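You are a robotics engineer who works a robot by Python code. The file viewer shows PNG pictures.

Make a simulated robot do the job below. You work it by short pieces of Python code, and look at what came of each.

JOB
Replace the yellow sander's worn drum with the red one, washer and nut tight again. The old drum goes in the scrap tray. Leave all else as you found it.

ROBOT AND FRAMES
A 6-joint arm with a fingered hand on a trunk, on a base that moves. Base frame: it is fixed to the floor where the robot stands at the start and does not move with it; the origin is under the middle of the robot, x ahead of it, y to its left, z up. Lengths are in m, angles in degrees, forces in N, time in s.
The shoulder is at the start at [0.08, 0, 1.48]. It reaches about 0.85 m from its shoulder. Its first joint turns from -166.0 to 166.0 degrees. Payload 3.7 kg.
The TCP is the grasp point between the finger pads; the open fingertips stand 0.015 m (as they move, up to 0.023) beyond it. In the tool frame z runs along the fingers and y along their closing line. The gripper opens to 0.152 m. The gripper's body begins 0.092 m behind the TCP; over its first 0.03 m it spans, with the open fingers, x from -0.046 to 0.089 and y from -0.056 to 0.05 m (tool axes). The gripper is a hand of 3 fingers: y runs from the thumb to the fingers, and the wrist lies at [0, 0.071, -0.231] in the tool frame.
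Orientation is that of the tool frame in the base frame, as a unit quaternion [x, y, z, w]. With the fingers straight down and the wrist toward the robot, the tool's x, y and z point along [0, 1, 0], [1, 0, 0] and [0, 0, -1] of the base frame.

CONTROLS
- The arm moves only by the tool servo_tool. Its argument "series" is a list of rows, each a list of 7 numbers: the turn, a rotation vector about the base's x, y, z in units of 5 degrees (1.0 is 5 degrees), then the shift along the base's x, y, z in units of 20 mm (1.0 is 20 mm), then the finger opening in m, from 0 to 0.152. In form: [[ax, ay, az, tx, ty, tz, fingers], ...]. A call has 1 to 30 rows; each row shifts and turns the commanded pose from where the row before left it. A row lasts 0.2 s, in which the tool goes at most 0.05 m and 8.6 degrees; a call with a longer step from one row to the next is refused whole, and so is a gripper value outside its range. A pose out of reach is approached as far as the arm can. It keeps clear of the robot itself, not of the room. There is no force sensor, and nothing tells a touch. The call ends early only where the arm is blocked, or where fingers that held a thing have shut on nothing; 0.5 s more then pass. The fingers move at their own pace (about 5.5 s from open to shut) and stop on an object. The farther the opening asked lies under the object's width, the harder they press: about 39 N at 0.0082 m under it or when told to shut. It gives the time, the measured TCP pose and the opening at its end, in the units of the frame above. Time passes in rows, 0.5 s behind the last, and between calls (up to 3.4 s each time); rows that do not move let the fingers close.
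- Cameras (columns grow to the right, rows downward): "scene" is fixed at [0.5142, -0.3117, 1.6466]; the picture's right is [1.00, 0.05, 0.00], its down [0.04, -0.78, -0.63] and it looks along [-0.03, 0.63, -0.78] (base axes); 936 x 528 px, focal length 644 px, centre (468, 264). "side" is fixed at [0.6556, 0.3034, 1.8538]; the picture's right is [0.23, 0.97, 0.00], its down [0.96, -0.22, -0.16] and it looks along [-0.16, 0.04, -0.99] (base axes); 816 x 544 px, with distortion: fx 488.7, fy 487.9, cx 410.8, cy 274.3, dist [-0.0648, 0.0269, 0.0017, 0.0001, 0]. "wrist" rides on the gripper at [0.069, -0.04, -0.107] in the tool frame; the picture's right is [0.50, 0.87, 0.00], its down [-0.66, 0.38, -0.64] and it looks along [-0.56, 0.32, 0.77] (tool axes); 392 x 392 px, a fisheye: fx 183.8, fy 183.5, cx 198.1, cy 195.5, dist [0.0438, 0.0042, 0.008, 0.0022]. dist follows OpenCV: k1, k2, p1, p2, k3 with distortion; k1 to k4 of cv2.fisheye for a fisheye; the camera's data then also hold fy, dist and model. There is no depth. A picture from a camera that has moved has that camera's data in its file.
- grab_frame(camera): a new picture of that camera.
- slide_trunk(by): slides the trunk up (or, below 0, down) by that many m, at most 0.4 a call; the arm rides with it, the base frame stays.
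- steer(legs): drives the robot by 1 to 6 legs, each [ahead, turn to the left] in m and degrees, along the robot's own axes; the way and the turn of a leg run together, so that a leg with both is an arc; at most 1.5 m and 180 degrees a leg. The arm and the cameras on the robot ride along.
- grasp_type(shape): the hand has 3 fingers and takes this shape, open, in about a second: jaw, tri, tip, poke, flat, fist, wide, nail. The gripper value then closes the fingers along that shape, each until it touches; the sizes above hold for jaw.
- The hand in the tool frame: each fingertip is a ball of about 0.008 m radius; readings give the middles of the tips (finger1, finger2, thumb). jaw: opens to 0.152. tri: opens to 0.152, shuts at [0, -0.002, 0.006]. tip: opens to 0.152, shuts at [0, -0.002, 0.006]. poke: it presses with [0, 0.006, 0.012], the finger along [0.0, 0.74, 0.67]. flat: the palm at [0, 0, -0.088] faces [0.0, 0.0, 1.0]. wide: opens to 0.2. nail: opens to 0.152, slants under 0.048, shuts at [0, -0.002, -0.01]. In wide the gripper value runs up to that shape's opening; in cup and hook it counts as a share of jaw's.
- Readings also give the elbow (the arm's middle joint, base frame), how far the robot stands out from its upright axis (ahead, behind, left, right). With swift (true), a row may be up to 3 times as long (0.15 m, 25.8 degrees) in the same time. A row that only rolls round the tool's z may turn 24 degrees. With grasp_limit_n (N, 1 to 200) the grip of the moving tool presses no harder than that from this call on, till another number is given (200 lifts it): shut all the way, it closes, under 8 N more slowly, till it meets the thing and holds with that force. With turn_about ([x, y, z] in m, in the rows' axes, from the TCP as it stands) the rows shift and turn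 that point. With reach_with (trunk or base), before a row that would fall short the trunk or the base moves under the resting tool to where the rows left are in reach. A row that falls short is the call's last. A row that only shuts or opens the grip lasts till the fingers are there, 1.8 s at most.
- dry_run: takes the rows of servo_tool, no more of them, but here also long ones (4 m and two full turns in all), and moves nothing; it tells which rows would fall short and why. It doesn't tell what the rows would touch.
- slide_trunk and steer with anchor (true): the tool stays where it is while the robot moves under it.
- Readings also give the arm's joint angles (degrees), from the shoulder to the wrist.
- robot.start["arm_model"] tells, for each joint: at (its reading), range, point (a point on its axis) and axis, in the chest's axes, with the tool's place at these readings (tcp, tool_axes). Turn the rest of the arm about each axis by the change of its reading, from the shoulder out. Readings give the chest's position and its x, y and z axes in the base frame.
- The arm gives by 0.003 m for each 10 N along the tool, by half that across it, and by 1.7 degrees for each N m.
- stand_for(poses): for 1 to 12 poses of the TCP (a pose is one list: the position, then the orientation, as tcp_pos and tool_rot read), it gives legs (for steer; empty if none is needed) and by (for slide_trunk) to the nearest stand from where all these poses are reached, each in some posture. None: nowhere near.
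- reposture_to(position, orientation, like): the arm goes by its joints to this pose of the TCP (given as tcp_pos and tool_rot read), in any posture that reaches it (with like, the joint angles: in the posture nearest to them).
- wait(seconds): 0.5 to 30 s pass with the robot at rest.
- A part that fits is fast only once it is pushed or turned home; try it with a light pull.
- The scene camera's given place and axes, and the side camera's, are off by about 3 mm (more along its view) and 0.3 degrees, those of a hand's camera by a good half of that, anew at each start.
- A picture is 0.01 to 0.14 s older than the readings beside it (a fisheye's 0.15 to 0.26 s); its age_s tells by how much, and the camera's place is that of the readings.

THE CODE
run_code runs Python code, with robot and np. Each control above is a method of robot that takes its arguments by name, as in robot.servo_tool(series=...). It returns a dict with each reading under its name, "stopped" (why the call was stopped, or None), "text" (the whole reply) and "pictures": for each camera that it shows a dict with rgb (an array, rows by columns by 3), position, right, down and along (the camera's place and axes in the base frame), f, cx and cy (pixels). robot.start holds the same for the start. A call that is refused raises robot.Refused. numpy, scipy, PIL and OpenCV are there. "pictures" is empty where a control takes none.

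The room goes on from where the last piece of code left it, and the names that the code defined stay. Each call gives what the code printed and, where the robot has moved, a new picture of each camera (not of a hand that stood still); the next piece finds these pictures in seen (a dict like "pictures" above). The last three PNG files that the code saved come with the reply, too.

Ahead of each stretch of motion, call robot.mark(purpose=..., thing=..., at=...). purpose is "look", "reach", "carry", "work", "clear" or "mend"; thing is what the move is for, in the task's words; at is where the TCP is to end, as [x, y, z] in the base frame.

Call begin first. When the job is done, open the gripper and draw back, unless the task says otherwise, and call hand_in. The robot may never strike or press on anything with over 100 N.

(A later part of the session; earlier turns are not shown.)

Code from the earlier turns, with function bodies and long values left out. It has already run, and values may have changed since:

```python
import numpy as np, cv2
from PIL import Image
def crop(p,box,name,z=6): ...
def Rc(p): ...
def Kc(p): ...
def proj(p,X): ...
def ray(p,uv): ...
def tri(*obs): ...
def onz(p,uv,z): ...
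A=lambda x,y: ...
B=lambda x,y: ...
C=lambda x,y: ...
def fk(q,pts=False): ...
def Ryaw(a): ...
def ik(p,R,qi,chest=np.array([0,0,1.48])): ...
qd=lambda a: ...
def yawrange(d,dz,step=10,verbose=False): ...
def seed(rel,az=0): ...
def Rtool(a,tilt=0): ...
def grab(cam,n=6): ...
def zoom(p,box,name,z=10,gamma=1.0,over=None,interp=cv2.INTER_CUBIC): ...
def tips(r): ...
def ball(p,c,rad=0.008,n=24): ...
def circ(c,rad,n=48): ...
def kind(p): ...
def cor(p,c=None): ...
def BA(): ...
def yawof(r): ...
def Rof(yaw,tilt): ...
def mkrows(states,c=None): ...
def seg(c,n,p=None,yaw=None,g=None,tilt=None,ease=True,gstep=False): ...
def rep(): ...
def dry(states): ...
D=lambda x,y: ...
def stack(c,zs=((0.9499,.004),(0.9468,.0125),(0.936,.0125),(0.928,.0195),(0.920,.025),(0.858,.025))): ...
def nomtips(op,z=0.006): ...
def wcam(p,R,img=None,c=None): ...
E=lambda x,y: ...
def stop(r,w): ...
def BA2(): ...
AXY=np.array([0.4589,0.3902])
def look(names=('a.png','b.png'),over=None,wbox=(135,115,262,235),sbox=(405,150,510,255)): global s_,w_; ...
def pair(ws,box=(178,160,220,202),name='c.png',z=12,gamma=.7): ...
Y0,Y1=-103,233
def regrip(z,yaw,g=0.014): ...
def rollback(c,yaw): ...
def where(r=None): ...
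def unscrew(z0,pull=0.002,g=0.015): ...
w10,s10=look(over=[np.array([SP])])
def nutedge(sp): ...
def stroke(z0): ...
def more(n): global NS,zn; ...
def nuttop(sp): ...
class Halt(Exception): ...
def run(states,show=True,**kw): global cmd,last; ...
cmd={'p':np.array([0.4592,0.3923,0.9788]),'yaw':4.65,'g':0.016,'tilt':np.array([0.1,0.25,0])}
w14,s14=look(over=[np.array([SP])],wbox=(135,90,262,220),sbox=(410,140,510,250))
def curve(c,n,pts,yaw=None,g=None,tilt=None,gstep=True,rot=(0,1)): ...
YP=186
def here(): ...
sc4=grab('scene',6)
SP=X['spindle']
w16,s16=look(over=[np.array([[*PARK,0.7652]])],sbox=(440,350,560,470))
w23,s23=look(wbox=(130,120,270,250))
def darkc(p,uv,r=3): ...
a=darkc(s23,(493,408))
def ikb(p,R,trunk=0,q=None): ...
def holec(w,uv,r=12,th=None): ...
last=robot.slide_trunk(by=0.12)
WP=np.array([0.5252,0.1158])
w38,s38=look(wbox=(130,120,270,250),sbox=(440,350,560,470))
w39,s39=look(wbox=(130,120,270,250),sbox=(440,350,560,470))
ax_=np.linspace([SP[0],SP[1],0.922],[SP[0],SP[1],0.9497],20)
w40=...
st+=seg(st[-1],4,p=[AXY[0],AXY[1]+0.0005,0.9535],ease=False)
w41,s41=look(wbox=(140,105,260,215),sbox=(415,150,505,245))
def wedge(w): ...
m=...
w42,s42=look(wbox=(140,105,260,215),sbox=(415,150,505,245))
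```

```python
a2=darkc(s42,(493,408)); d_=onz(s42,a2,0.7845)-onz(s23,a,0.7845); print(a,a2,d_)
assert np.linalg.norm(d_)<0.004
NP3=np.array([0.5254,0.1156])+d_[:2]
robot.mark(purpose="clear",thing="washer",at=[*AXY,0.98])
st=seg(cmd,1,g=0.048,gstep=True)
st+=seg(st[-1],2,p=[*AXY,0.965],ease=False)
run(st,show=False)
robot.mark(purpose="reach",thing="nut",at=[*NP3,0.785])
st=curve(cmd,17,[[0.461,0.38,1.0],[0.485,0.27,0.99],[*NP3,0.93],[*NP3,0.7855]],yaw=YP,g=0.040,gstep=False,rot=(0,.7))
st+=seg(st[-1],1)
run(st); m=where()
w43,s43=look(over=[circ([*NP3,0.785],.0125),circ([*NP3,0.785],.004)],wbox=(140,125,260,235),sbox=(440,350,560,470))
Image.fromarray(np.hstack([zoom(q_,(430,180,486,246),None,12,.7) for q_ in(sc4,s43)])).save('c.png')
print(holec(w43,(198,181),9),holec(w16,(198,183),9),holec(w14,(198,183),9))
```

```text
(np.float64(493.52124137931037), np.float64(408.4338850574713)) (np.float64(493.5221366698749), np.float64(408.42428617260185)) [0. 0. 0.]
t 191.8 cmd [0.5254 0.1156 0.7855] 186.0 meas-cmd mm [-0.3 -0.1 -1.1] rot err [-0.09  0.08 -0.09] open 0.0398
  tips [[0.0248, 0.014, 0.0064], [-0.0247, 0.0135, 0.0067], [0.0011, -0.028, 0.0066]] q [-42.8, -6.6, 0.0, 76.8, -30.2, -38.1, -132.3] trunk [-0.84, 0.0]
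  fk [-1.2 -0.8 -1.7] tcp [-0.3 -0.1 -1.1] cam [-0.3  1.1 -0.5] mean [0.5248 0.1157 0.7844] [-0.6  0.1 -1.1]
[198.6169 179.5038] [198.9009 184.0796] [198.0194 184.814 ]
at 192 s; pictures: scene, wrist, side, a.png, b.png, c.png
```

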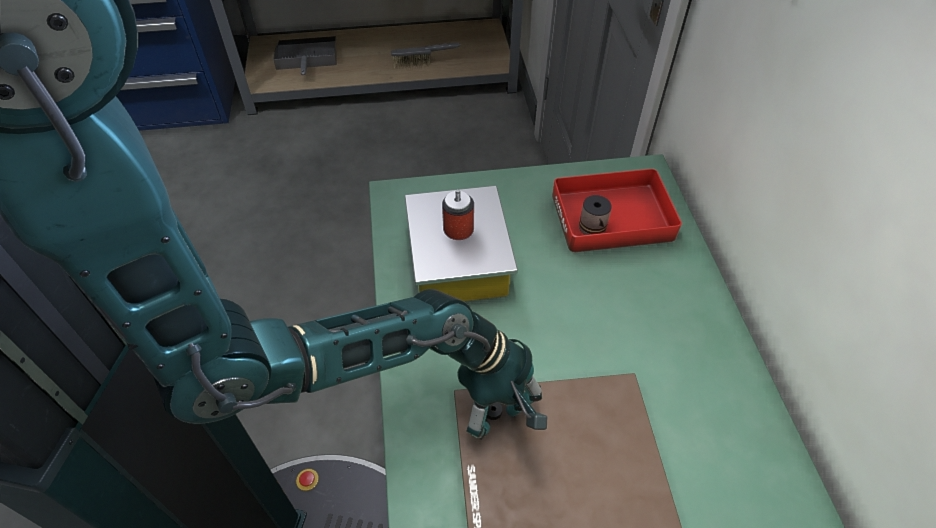

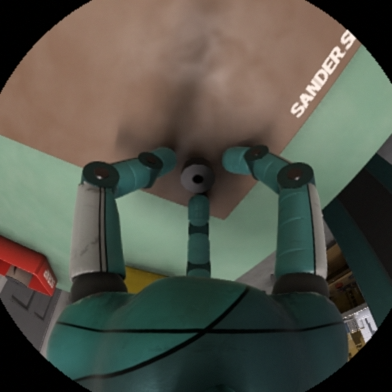

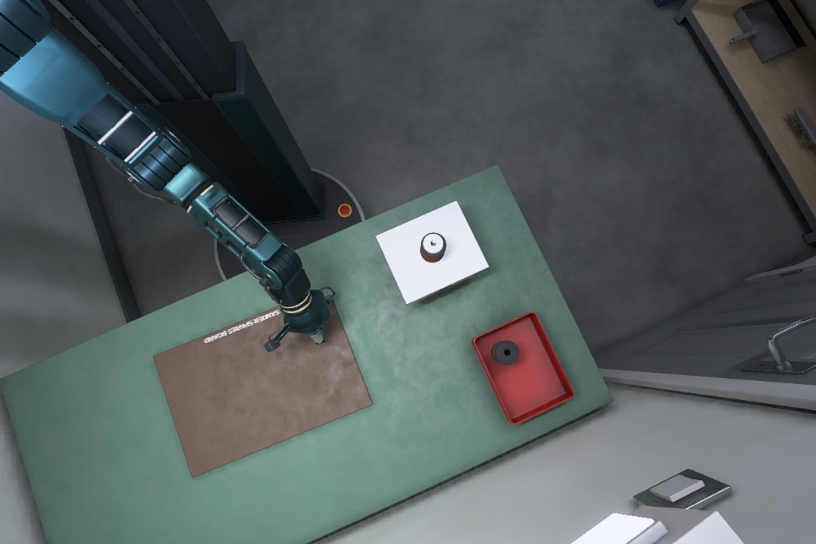

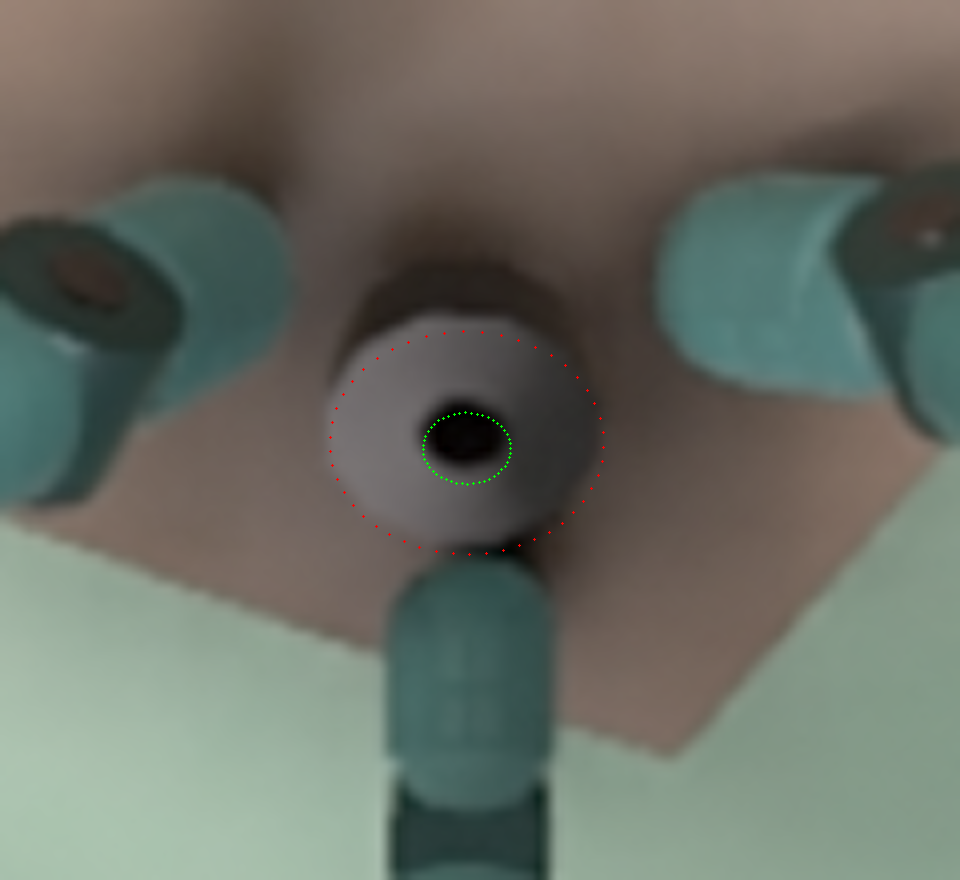

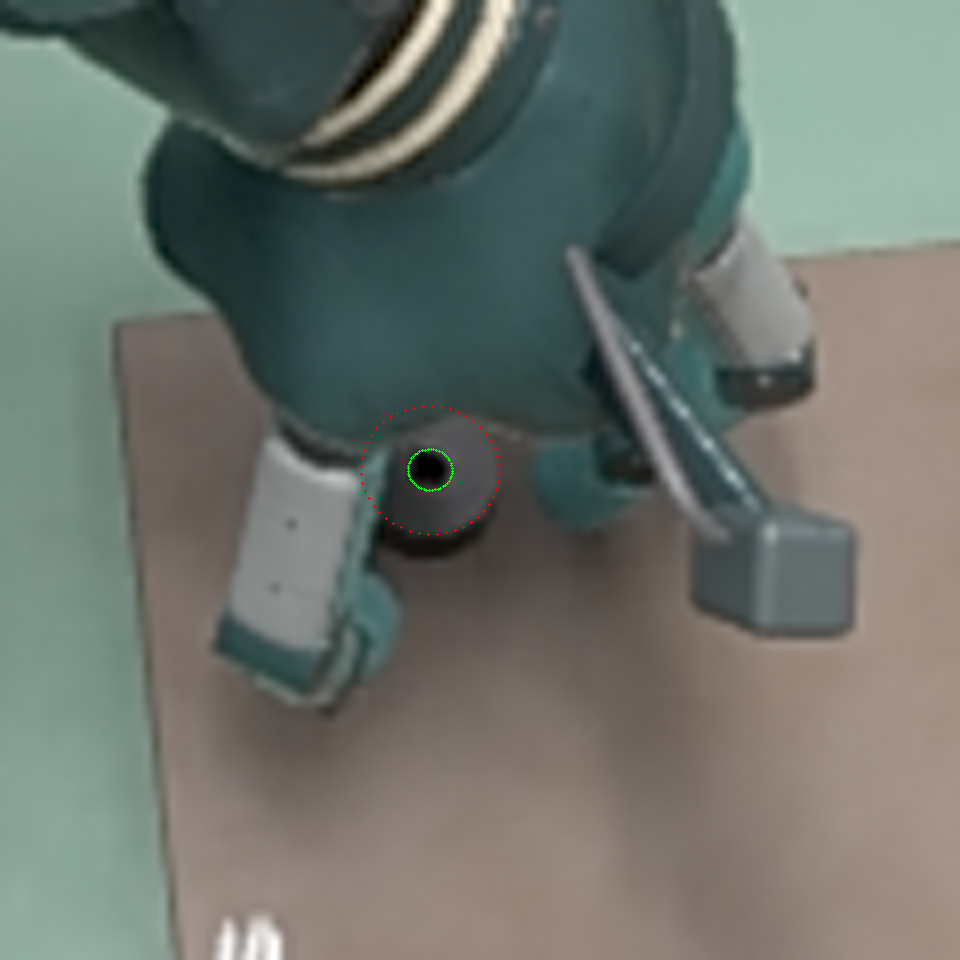

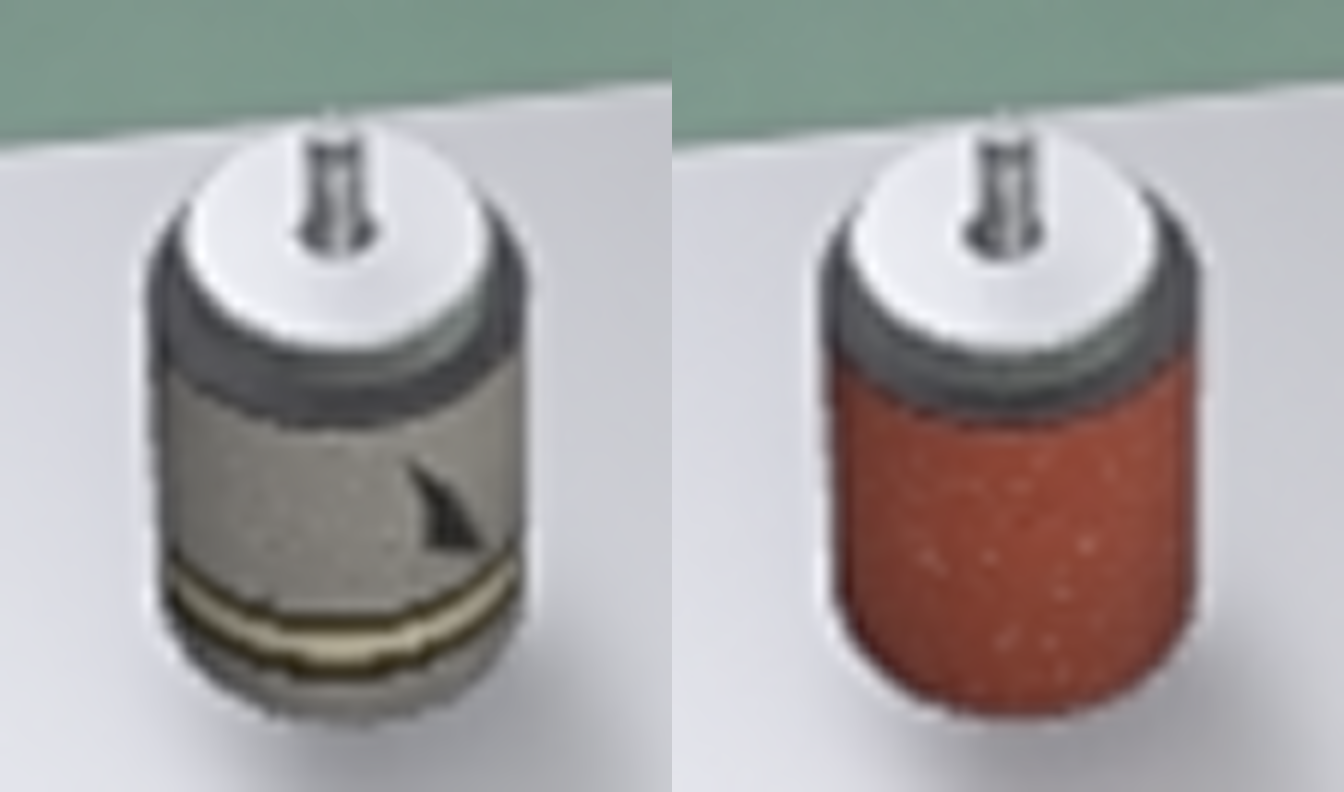

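```python
cmd['p']=cmd['p']+[-0.0004,0.0004,-0.0008]
st=seg(cmd,1,p=cmd['p']+[0.0012,-0.0012,-0.0004],g=0.014,gstep=True); st+=seg(st[-1],7)
run(st,grasp_limit_n=15); where()
w44,s44=look(wbox=(140,125,260,235),sbox=(440,350,560,470))
print(np.linalg.norm(np.array(last['fingertips'])[:,:2],axis=1),holec(w44,(198,182),9))
assert last['opening']>0.019
robot.mark(purpose="carry",thing="nut",at=[*AXY,0.951])
p0=cmd['p'].copy()
st=curve(cmd,20,[[p0[0],p0[1],0.95],[0.478,0.30,1.015],[*AXY,1.015],[*AXY,0.972]],yaw=Y1,rot=(0.3,1))
st+=seg(st[-1],2)
try: run(st)
except Halt as e: print(e)
m=where()
ax_=np.linspace([SP[0],SP[1],0.9315],[SP[0],SP[1],0.9497],20)
w45,s45=look(over=[ax_,circ([SP[0],SP[1],m[2]+.0005],.0125),circ([SP[0],SP[1],m[2]+.0005],.004),circ([SP[0],SP[1],.9228],.0247)],wbox=(150,105,250,205),sbox=(420,150,500,235))
pair([w44,w45],z=16)
```

```text
t 193.5 cmd [0.5262 0.1148 0.7843] 186.0 meas-cmd mm [-0.1 -1.4  0.1] rot err [-0.09  0.08 -0.09] open 0.0238
  tips [[0.0152, 0.009, 0.0046], [-0.0166, 0.0093, 0.0047], [0.0, -0.0176, 0.0054]] q [-42.4, -6.5, 0.0, 76.6, -30.0, -37.8, -132.7] trunk [-0.84, 0.0]
  fk [-0.7 -0.9 -0.9] tcp [-0.1 -1.4  0.1] cam [-0.7 -0.1  0.5] mean [0.5257 0.114  0.7842] [-0.5 -0.8 -0.1]
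[0.0177 0.019  0.0176] [200.2364 183.4552]
t 198.4 cmd [0.4589 0.3902 0.972 ] 233.0 meas-cmd mm [0.5 0.2 0.7] rot err [-0.18 -0.18 -0.34] open 0.0238
  tips [[0.0152, 0.009, 0.0046], [-0.0166, 0.0093, 0.0047], [0.0, -0.0176, 0.0054]] q [-75.3, 15.9, 0.0, 90.8, -10.4, -67.9, -164.9] trunk [-0.84, 0.0]
  fk [ 0.5  0.  -0.1] tcp [0.5 0.2 0.7] cam [ 0.6 -0.6  0.2] mean [0.4594 0.3901 0.9723] [ 0.5 -0.1  0.3]
at 198 s; pictures: scene, wrist, side, a.png, b.png, c.png
```

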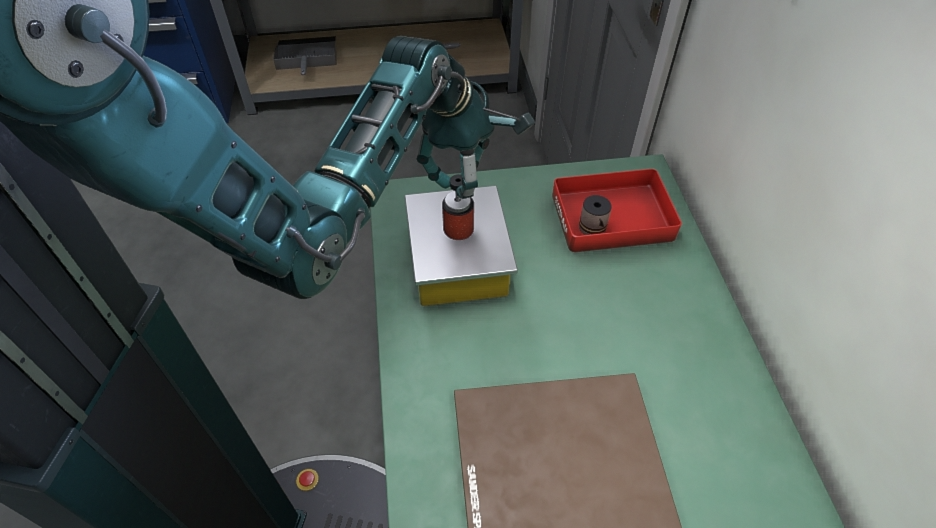

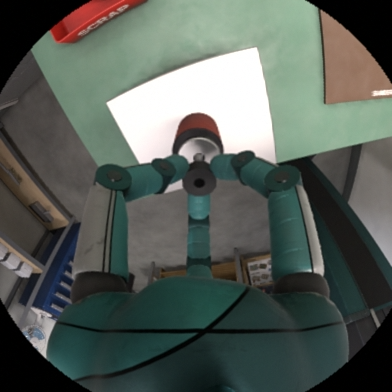

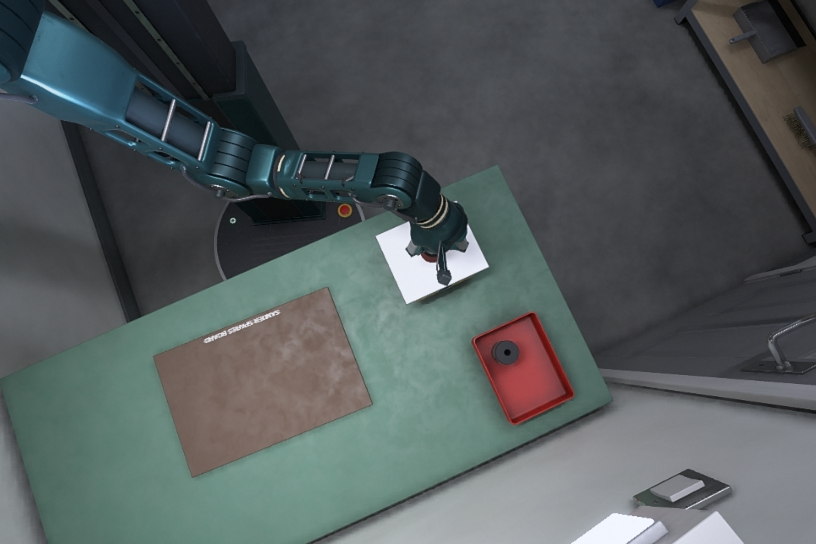

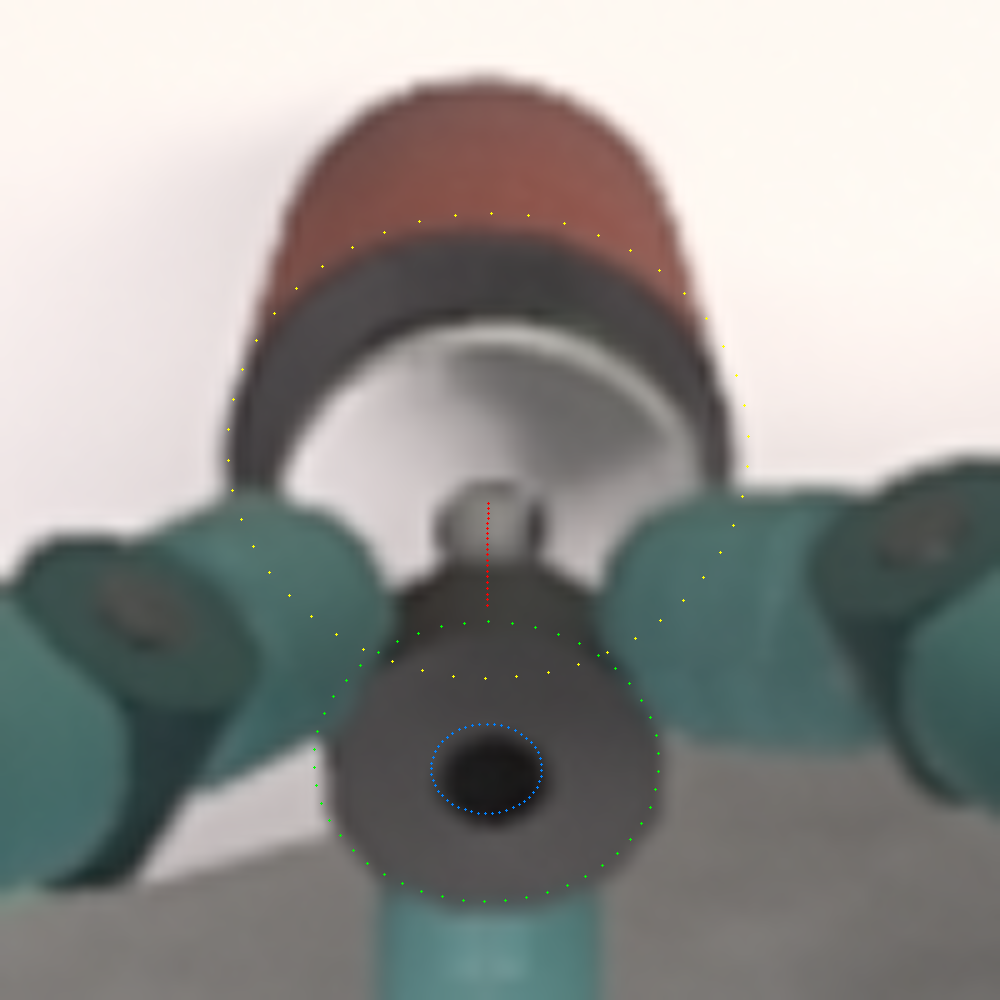

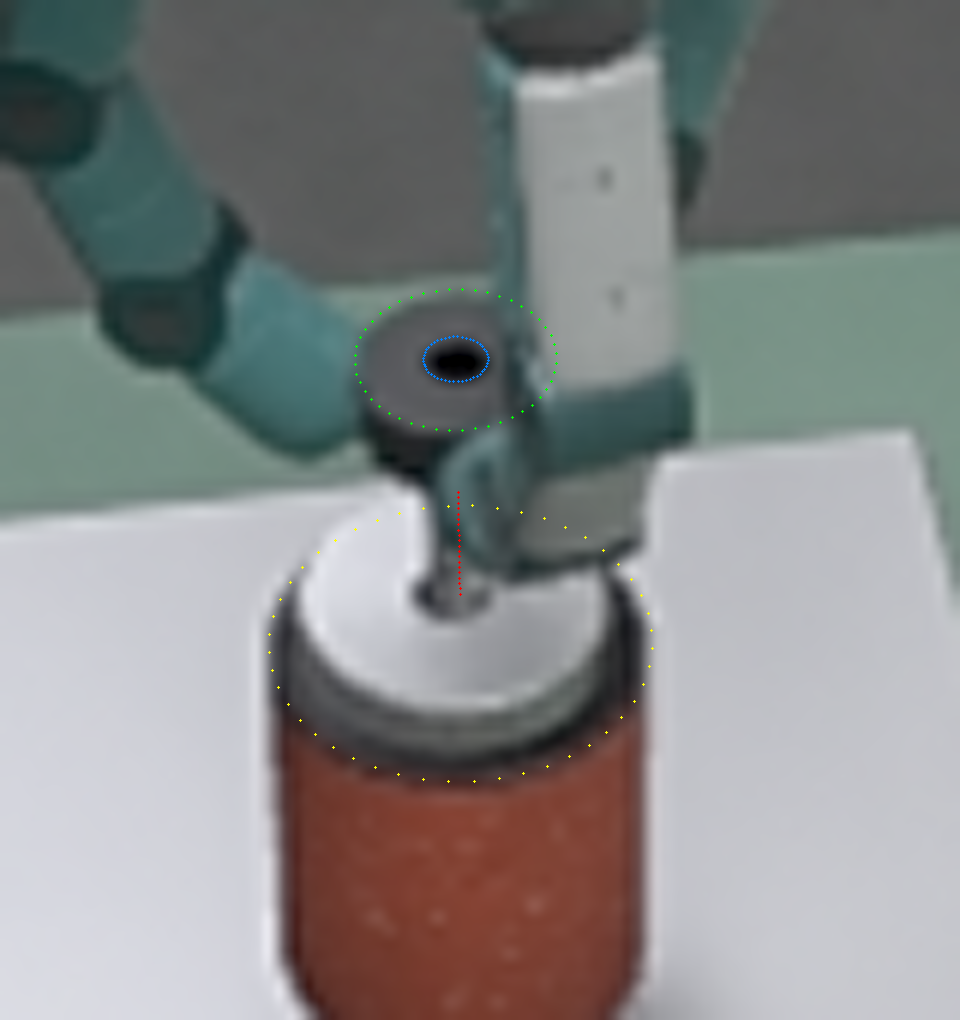

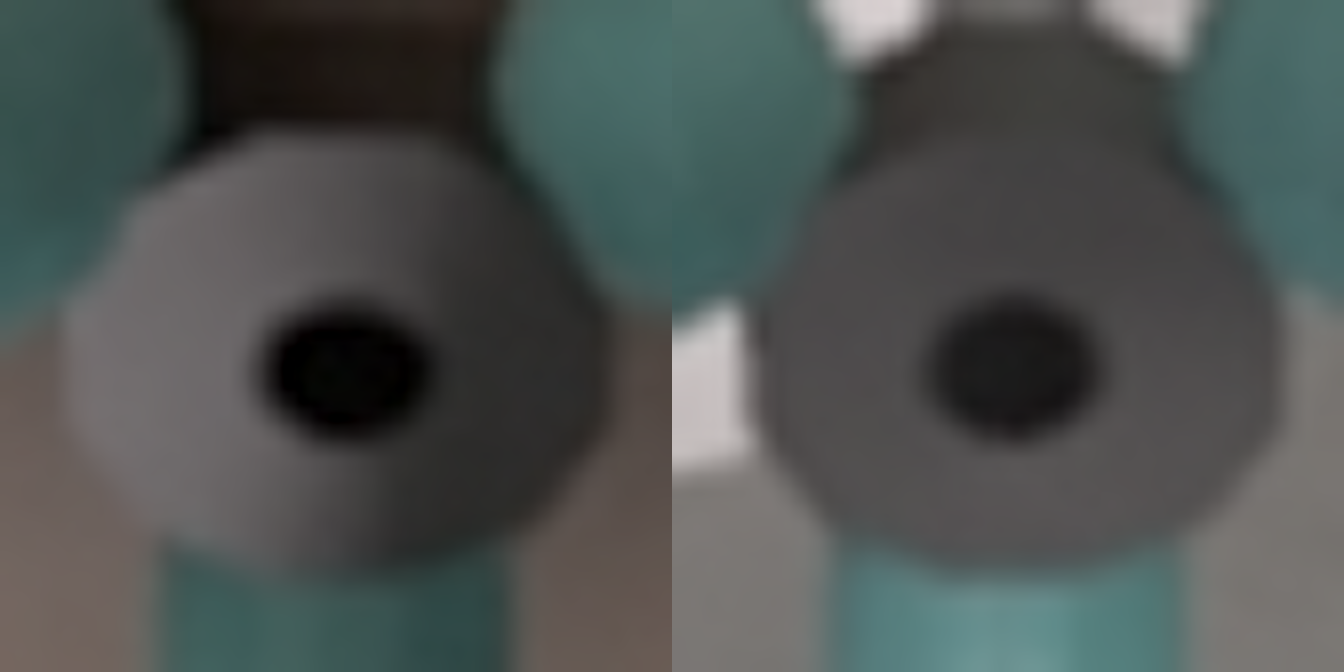

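```python
cmd['tilt']=np.array([-0.12,-0.12,0]); cmd['p']=cmd['p']+[0.0004,-0.0002,0.0002]
PN=np.array([AXY[0],AXY[1]+0.0004])
st=seg(cmd,1,p=[*PN,0.969],tilt=[0,0,0]); st+=seg(st[-1],4,p=[*PN,0.9605],ease=False)
run(st); m=where()
w46,s46=look(wbox=(150,105,250,205),sbox=(420,150,500,235))
h0,h1=holec(w45,(199,183),8),holec(w46,(199,183),8); print(h0,h1)
if np.abs(h0-h1).max()<1.2 and m[2]-cmd['p'][2]<0.0015:
    run(seg(cmd,5,p=[*PN,0.9495],ease=False)); m=where()
w47,s47=look(wbox=(150,105,250,205),sbox=(420,150,500,235))
print(nuttop(s47))
pair([w45,w46,w47],z=12)
```

```text
t 199.9 cmd [0.4589 0.3906 0.9605] 233.0 meas-cmd mm [ 0.5 -0.8 -1. ] rot err [-0.18 -0.18 -0.34] open 0.0238
  tips [[0.0152, 0.009, 0.0046], [-0.0166, 0.0093, 0.0047], [0.0, -0.0176, 0.0054]] q [-75.4, 15.7, 0.0, 88.6, -10.6, -65.6, -164.3] trunk [-0.84, 0.0]
  fk [-0.3  0.3 -0.2] tcp [ 0.5 -0.8 -1. ] cam [-0.4 -1.2  0.6] mean [0.4588 0.39   0.9603] [-0.1 -0.6 -0.2]
[199.4149 183.0009] [199.4472 183.0074]
t 201.4 cmd [0.4589 0.3906 0.9495] 233.0 meas-cmd mm [0.4 1.  1.3] rot err [-0.07 -0.22 -0.34] open 0.0238
  tips [[0.0152, 0.009, 0.0046], [-0.0166, 0.0093, 0.0047], [0.0004, -0.0169, 0.005]] q [-75.4, 15.6, 0.0, 86.6, -10.8, -63.5, -163.9] trunk [-0.84, 0.0]
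  fk [0.2 1.2 1.5] tcp [0.4 1.  1.3] cam [-0.2 -1.6  1.7] mean [0.459  0.3908 0.951 ] [0.1 0.2 1.5]
0.9520323918918919
at 201 s; pictures: scene, wrist, side, a.png, b.png, c.png
```

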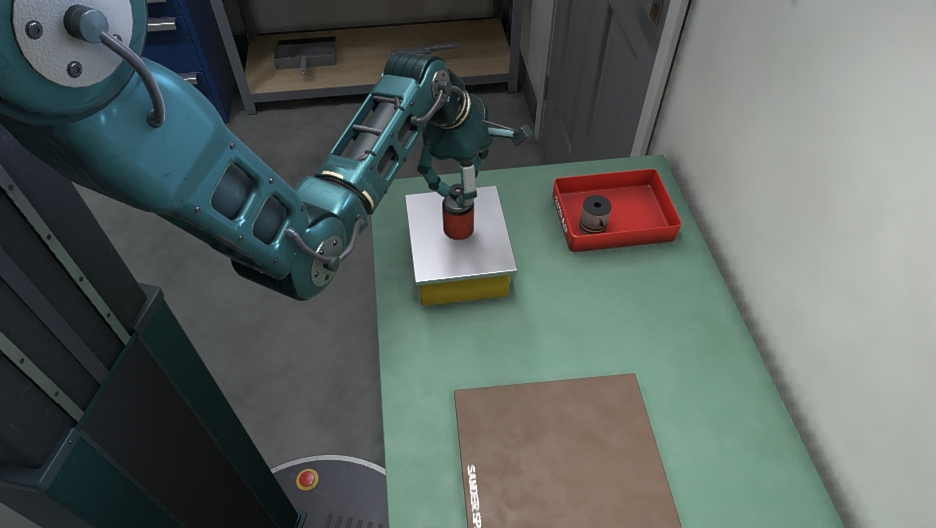

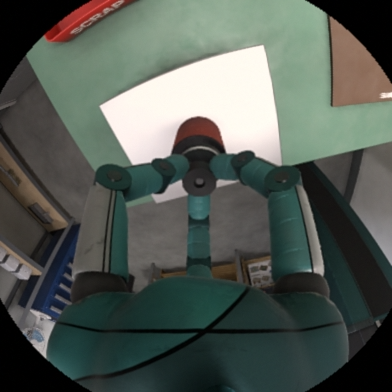

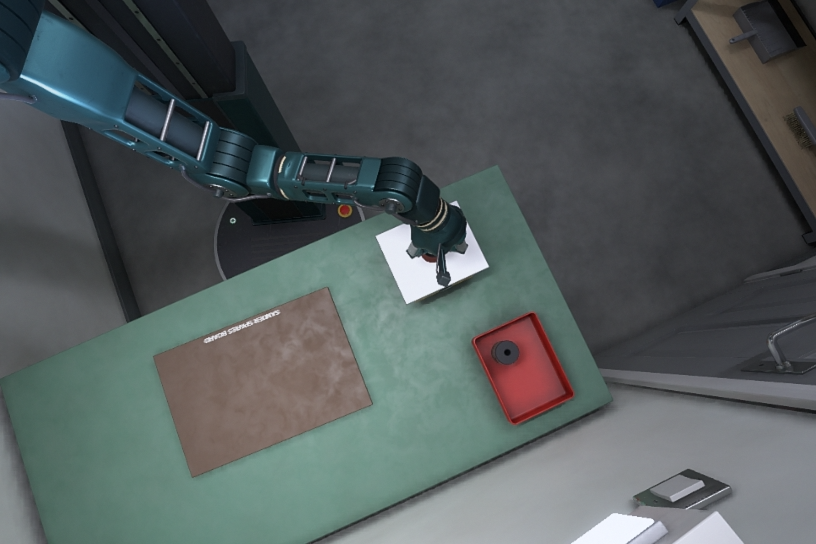

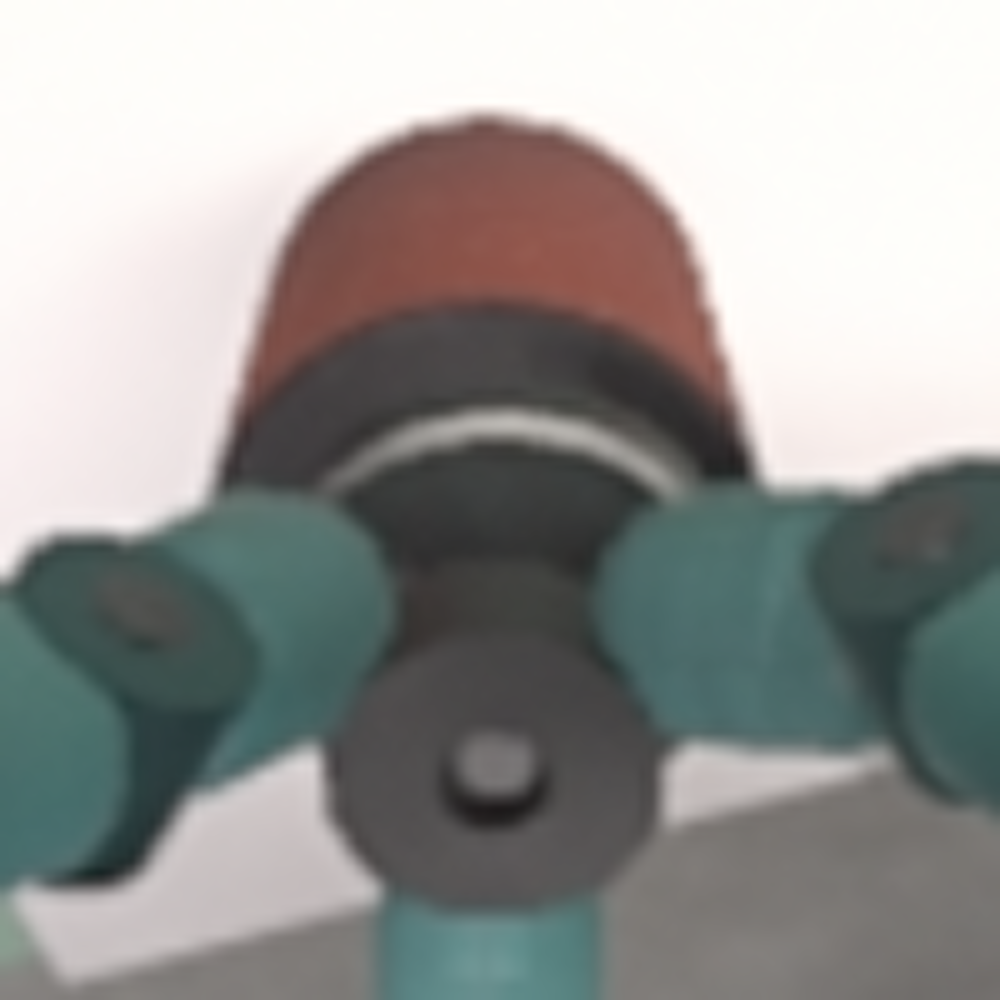

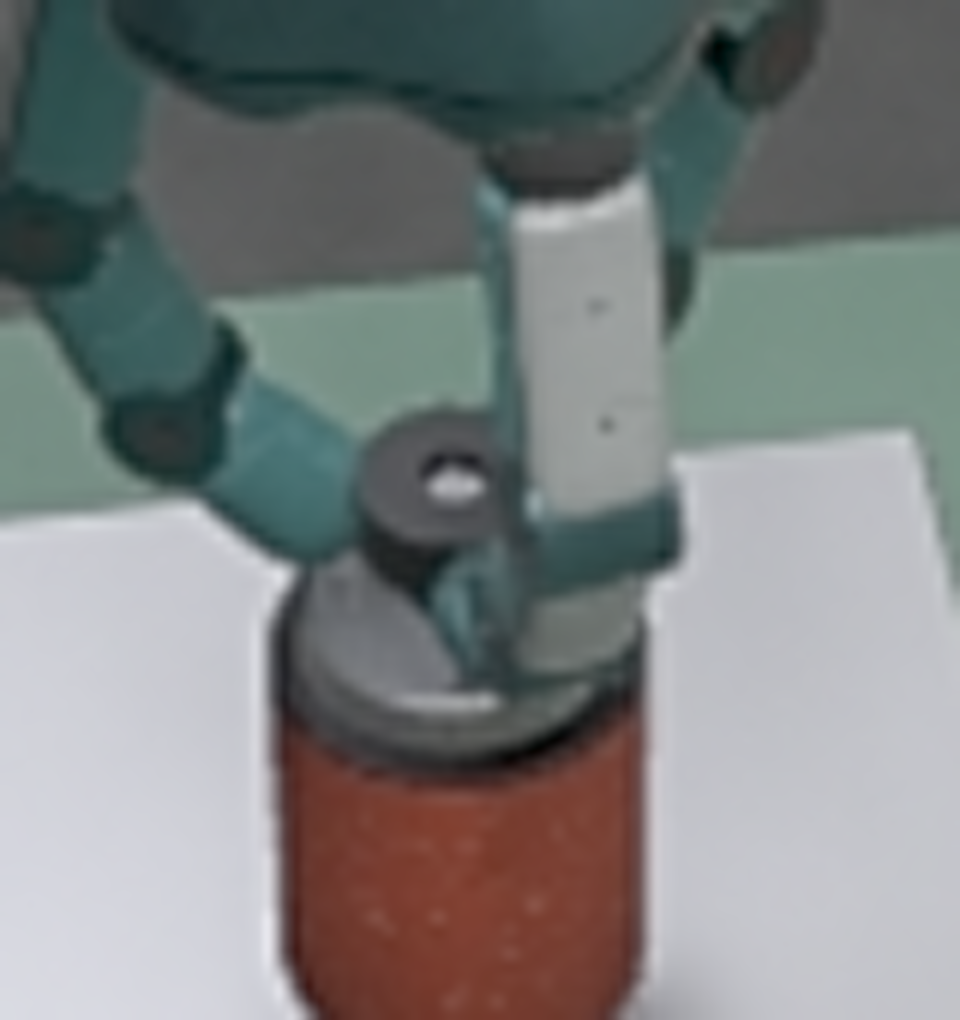

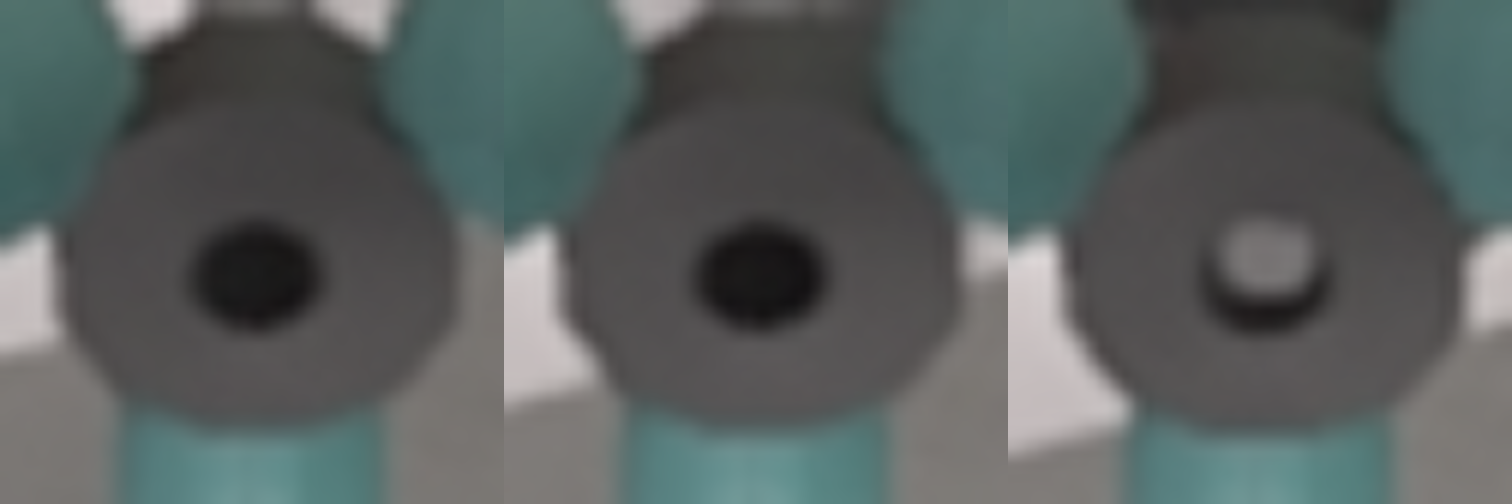

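```python
robot.mark(purpose="work",thing="nut",at=[*AXY,0.947])
st=seg(cmd,40,p=[*AXY,0.9483],yaw=Y0,ease=False)
try: run(st,grasp_limit_n=20)
except Halt as e: print(e)
m=where()
w48,s48=look(wbox=(150,105,250,205),sbox=(420,150,500,235))
pair([w47,w48,w10],z=12)
```

```text
t 210.5 cmd [0.4589 0.3902 0.9483] -103.0 meas-cmd mm [0.3 0.8 2.2] rot err [ 0.11 -0.01 -0.21] open 0.0241
  tips [[0.0155, 0.0085, 0.0048], [-0.0166, 0.0093, 0.0047], [0.0004, -0.0169, 0.005]] q [-70.9, 15.3, 0.0, 86.8, 10.0, -63.0, 164.8] trunk [-0.84, 0.0]
  fk [1.1 1.  2.8] tcp [0.3 0.8 2.2] cam [-0.8  1.1  1.7] mean [0.4591 0.3912 0.9505] [0.2 1.  2.2]
at 210 s; pictures: scene, wrist, side, a.png, b.png, c.png
```

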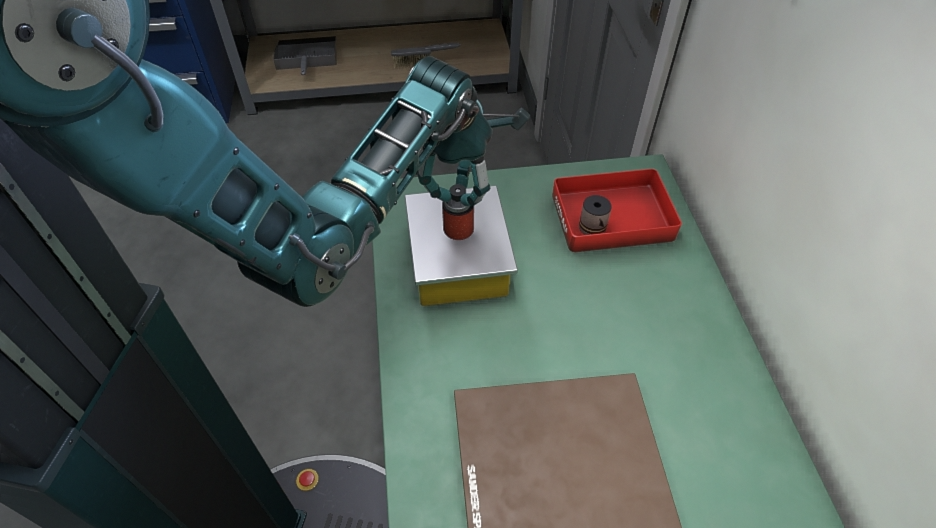

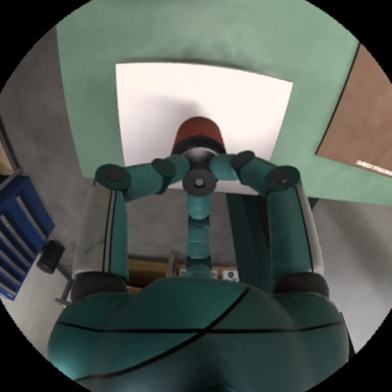

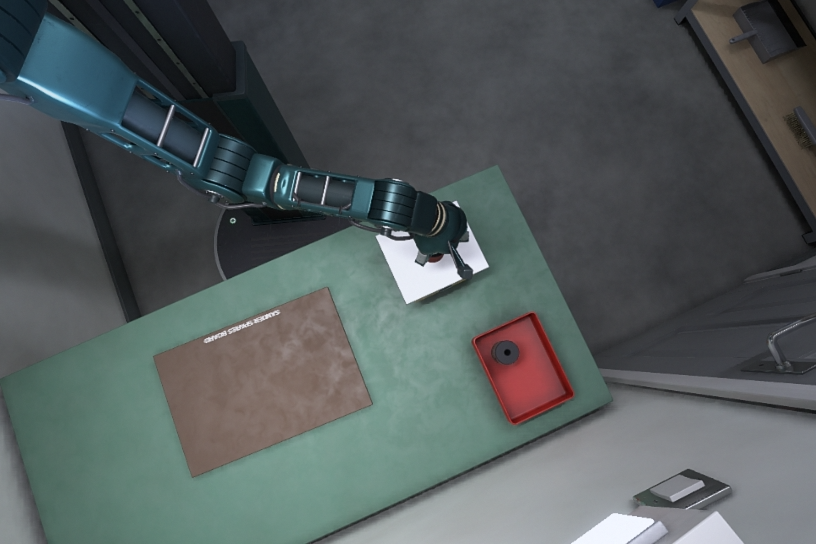

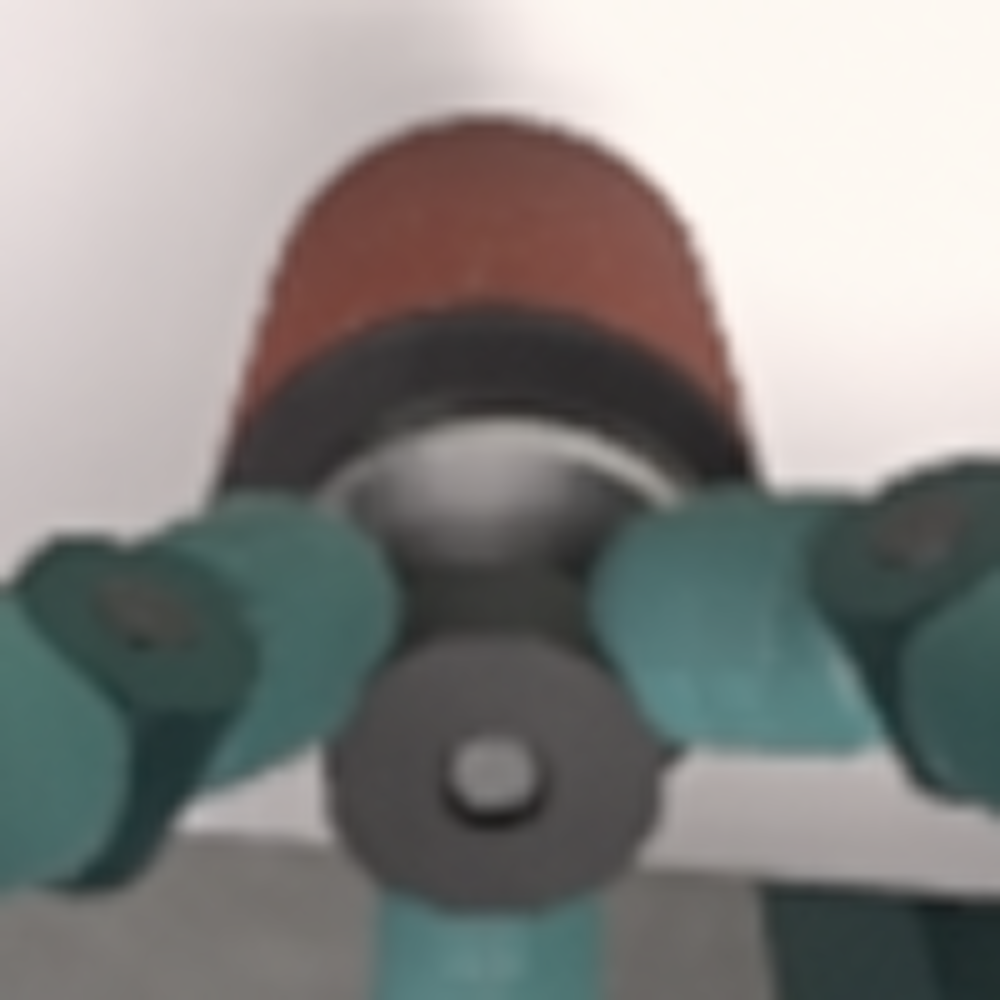

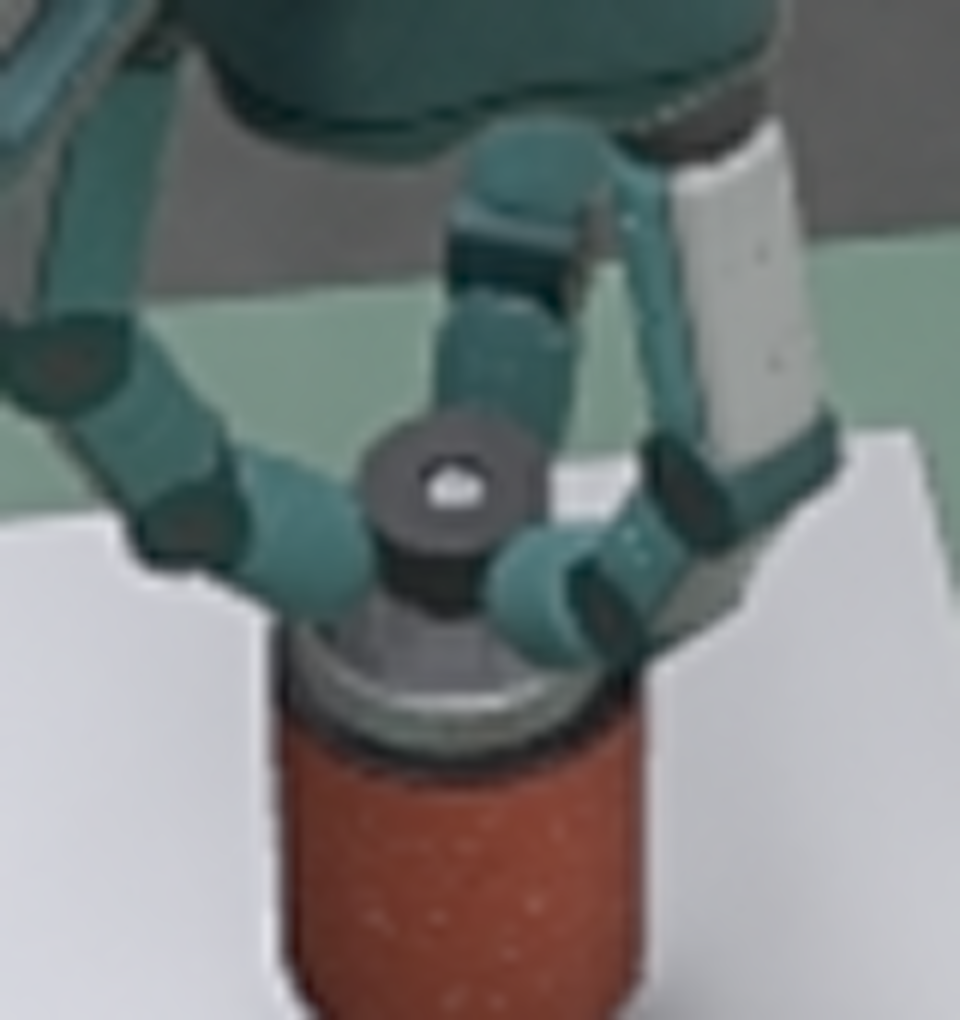

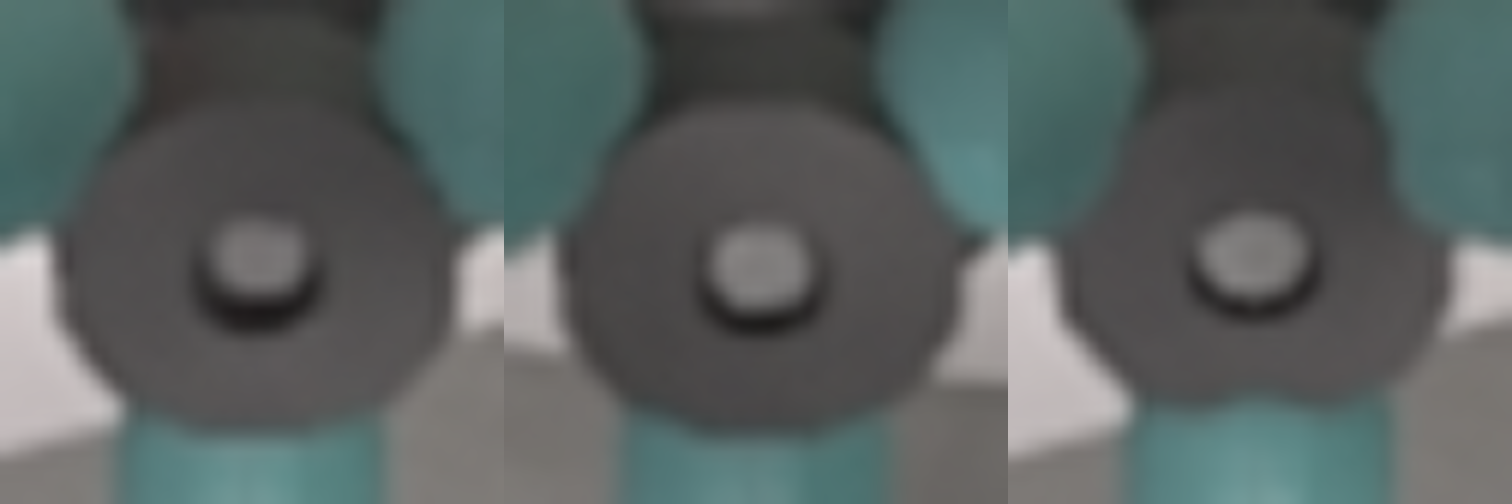

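```python
ZT=[0.9520]; WS=[w48]
def back():
    run(rollback(cmd,Y1),show=False)
    m=where(); q=cor(grab('scene',4)); z=nuttop(q); print('nut top',z)
    assert z is not None and 0.944<z<0.953 and abs(m[2]-cmd['p'][2])<0.004
    cmd['p']=np.r_[cmd['p'][:2]+0.4*(m-cmd['p'])[:2],m[2]]; ZT.append(z); return z
def screw(z0,yaw=Y0,lim=20):
    st=seg(cmd,1,p=[*AXY,z0],g=0.014,gstep=True); st+=seg(st[-1],4)
    n=int(np.ceil(abs(cmd['yaw']-yaw)/8.45))
    st+=seg(st[-1],n,p=[*AXY,z0-0.00125*abs(cmd['yaw']-yaw)/360],yaw=yaw,ease=False)
    run(st,grasp_limit_n=lim); where()
for k,z0 in enumerate((0.9503,0.9493)):
    z=back()
    assert 0.0005<ZT[-2]-z<0.002
    screw(z0)
    w,q=look(wbox=(150,105,250,205),sbox=(420,150,500,235)); WS.append(w)
pair(WS[-3:],z=12)
```

```text
fk [1.8 0.3 2.3] tcp [ 0.5 -0.1  0.8] cam [-0.1 -0.2  1.1] mean [0.4596 0.3902 0.9497] [ 0.7 -0.   1.4]
nut top 0.9508818540145986
t 227.2 cmd [0.4589 0.3902 0.9491] -103.0 meas-cmd mm [ 1.   0.9 -1.5] rot err [ 0.37  0.19 -0.21] open 0.0194
  tips [[0.0154, 0.0094, 0.0049], [-0.0156, 0.0094, 0.0063], [0.0001, -0.0179, 0.0058]] q [-70.7, 15.2, 0.0, 86.6, 10.3, -62.7, 164.6] trunk [-0.84, 0.0]
  fk [ 0.7  1.3 -0.5] tcp [ 1.   0.9 -1.5] cam [ 0.7  0.2 -0.1] mean [0.4597 0.391  0.9484] [ 0.8  0.8 -0.7]
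  fk [0.4 0.9 1.3] tcp [0.7 0.9 0.9] cam [-1.  -0.1  1.7] mean [0.4589 0.3908 0.9504] [0.  0.6 1.3]
nut top 0.9495085726227795
t 244.0 cmd [0.4589 0.3902 0.9481] -103.0 meas-cmd mm [0.4 1.6 0.3] rot err [-0.13 -0.1  -0.44] open 0.0244
  tips [[0.0165, 0.009, 0.0048], [-0.0156, 0.009, 0.0054], [0.0002, -0.0182, 0.0057]] q [-71.0, 15.2, 0.0, 86.8, 9.6, -63.2, 165.2] trunk [-0.84, 0.0]
  fk [ 0.2 -1.  -1. ] tcp [0.4 1.6 0.3] cam [-1.4  0.5 -0.7] mean [0.4586 0.3906 0.9477] [-0.3  0.4 -0.5]
at 244 s; pictures: scene, wrist, side, a.png, b.png, c.png
```

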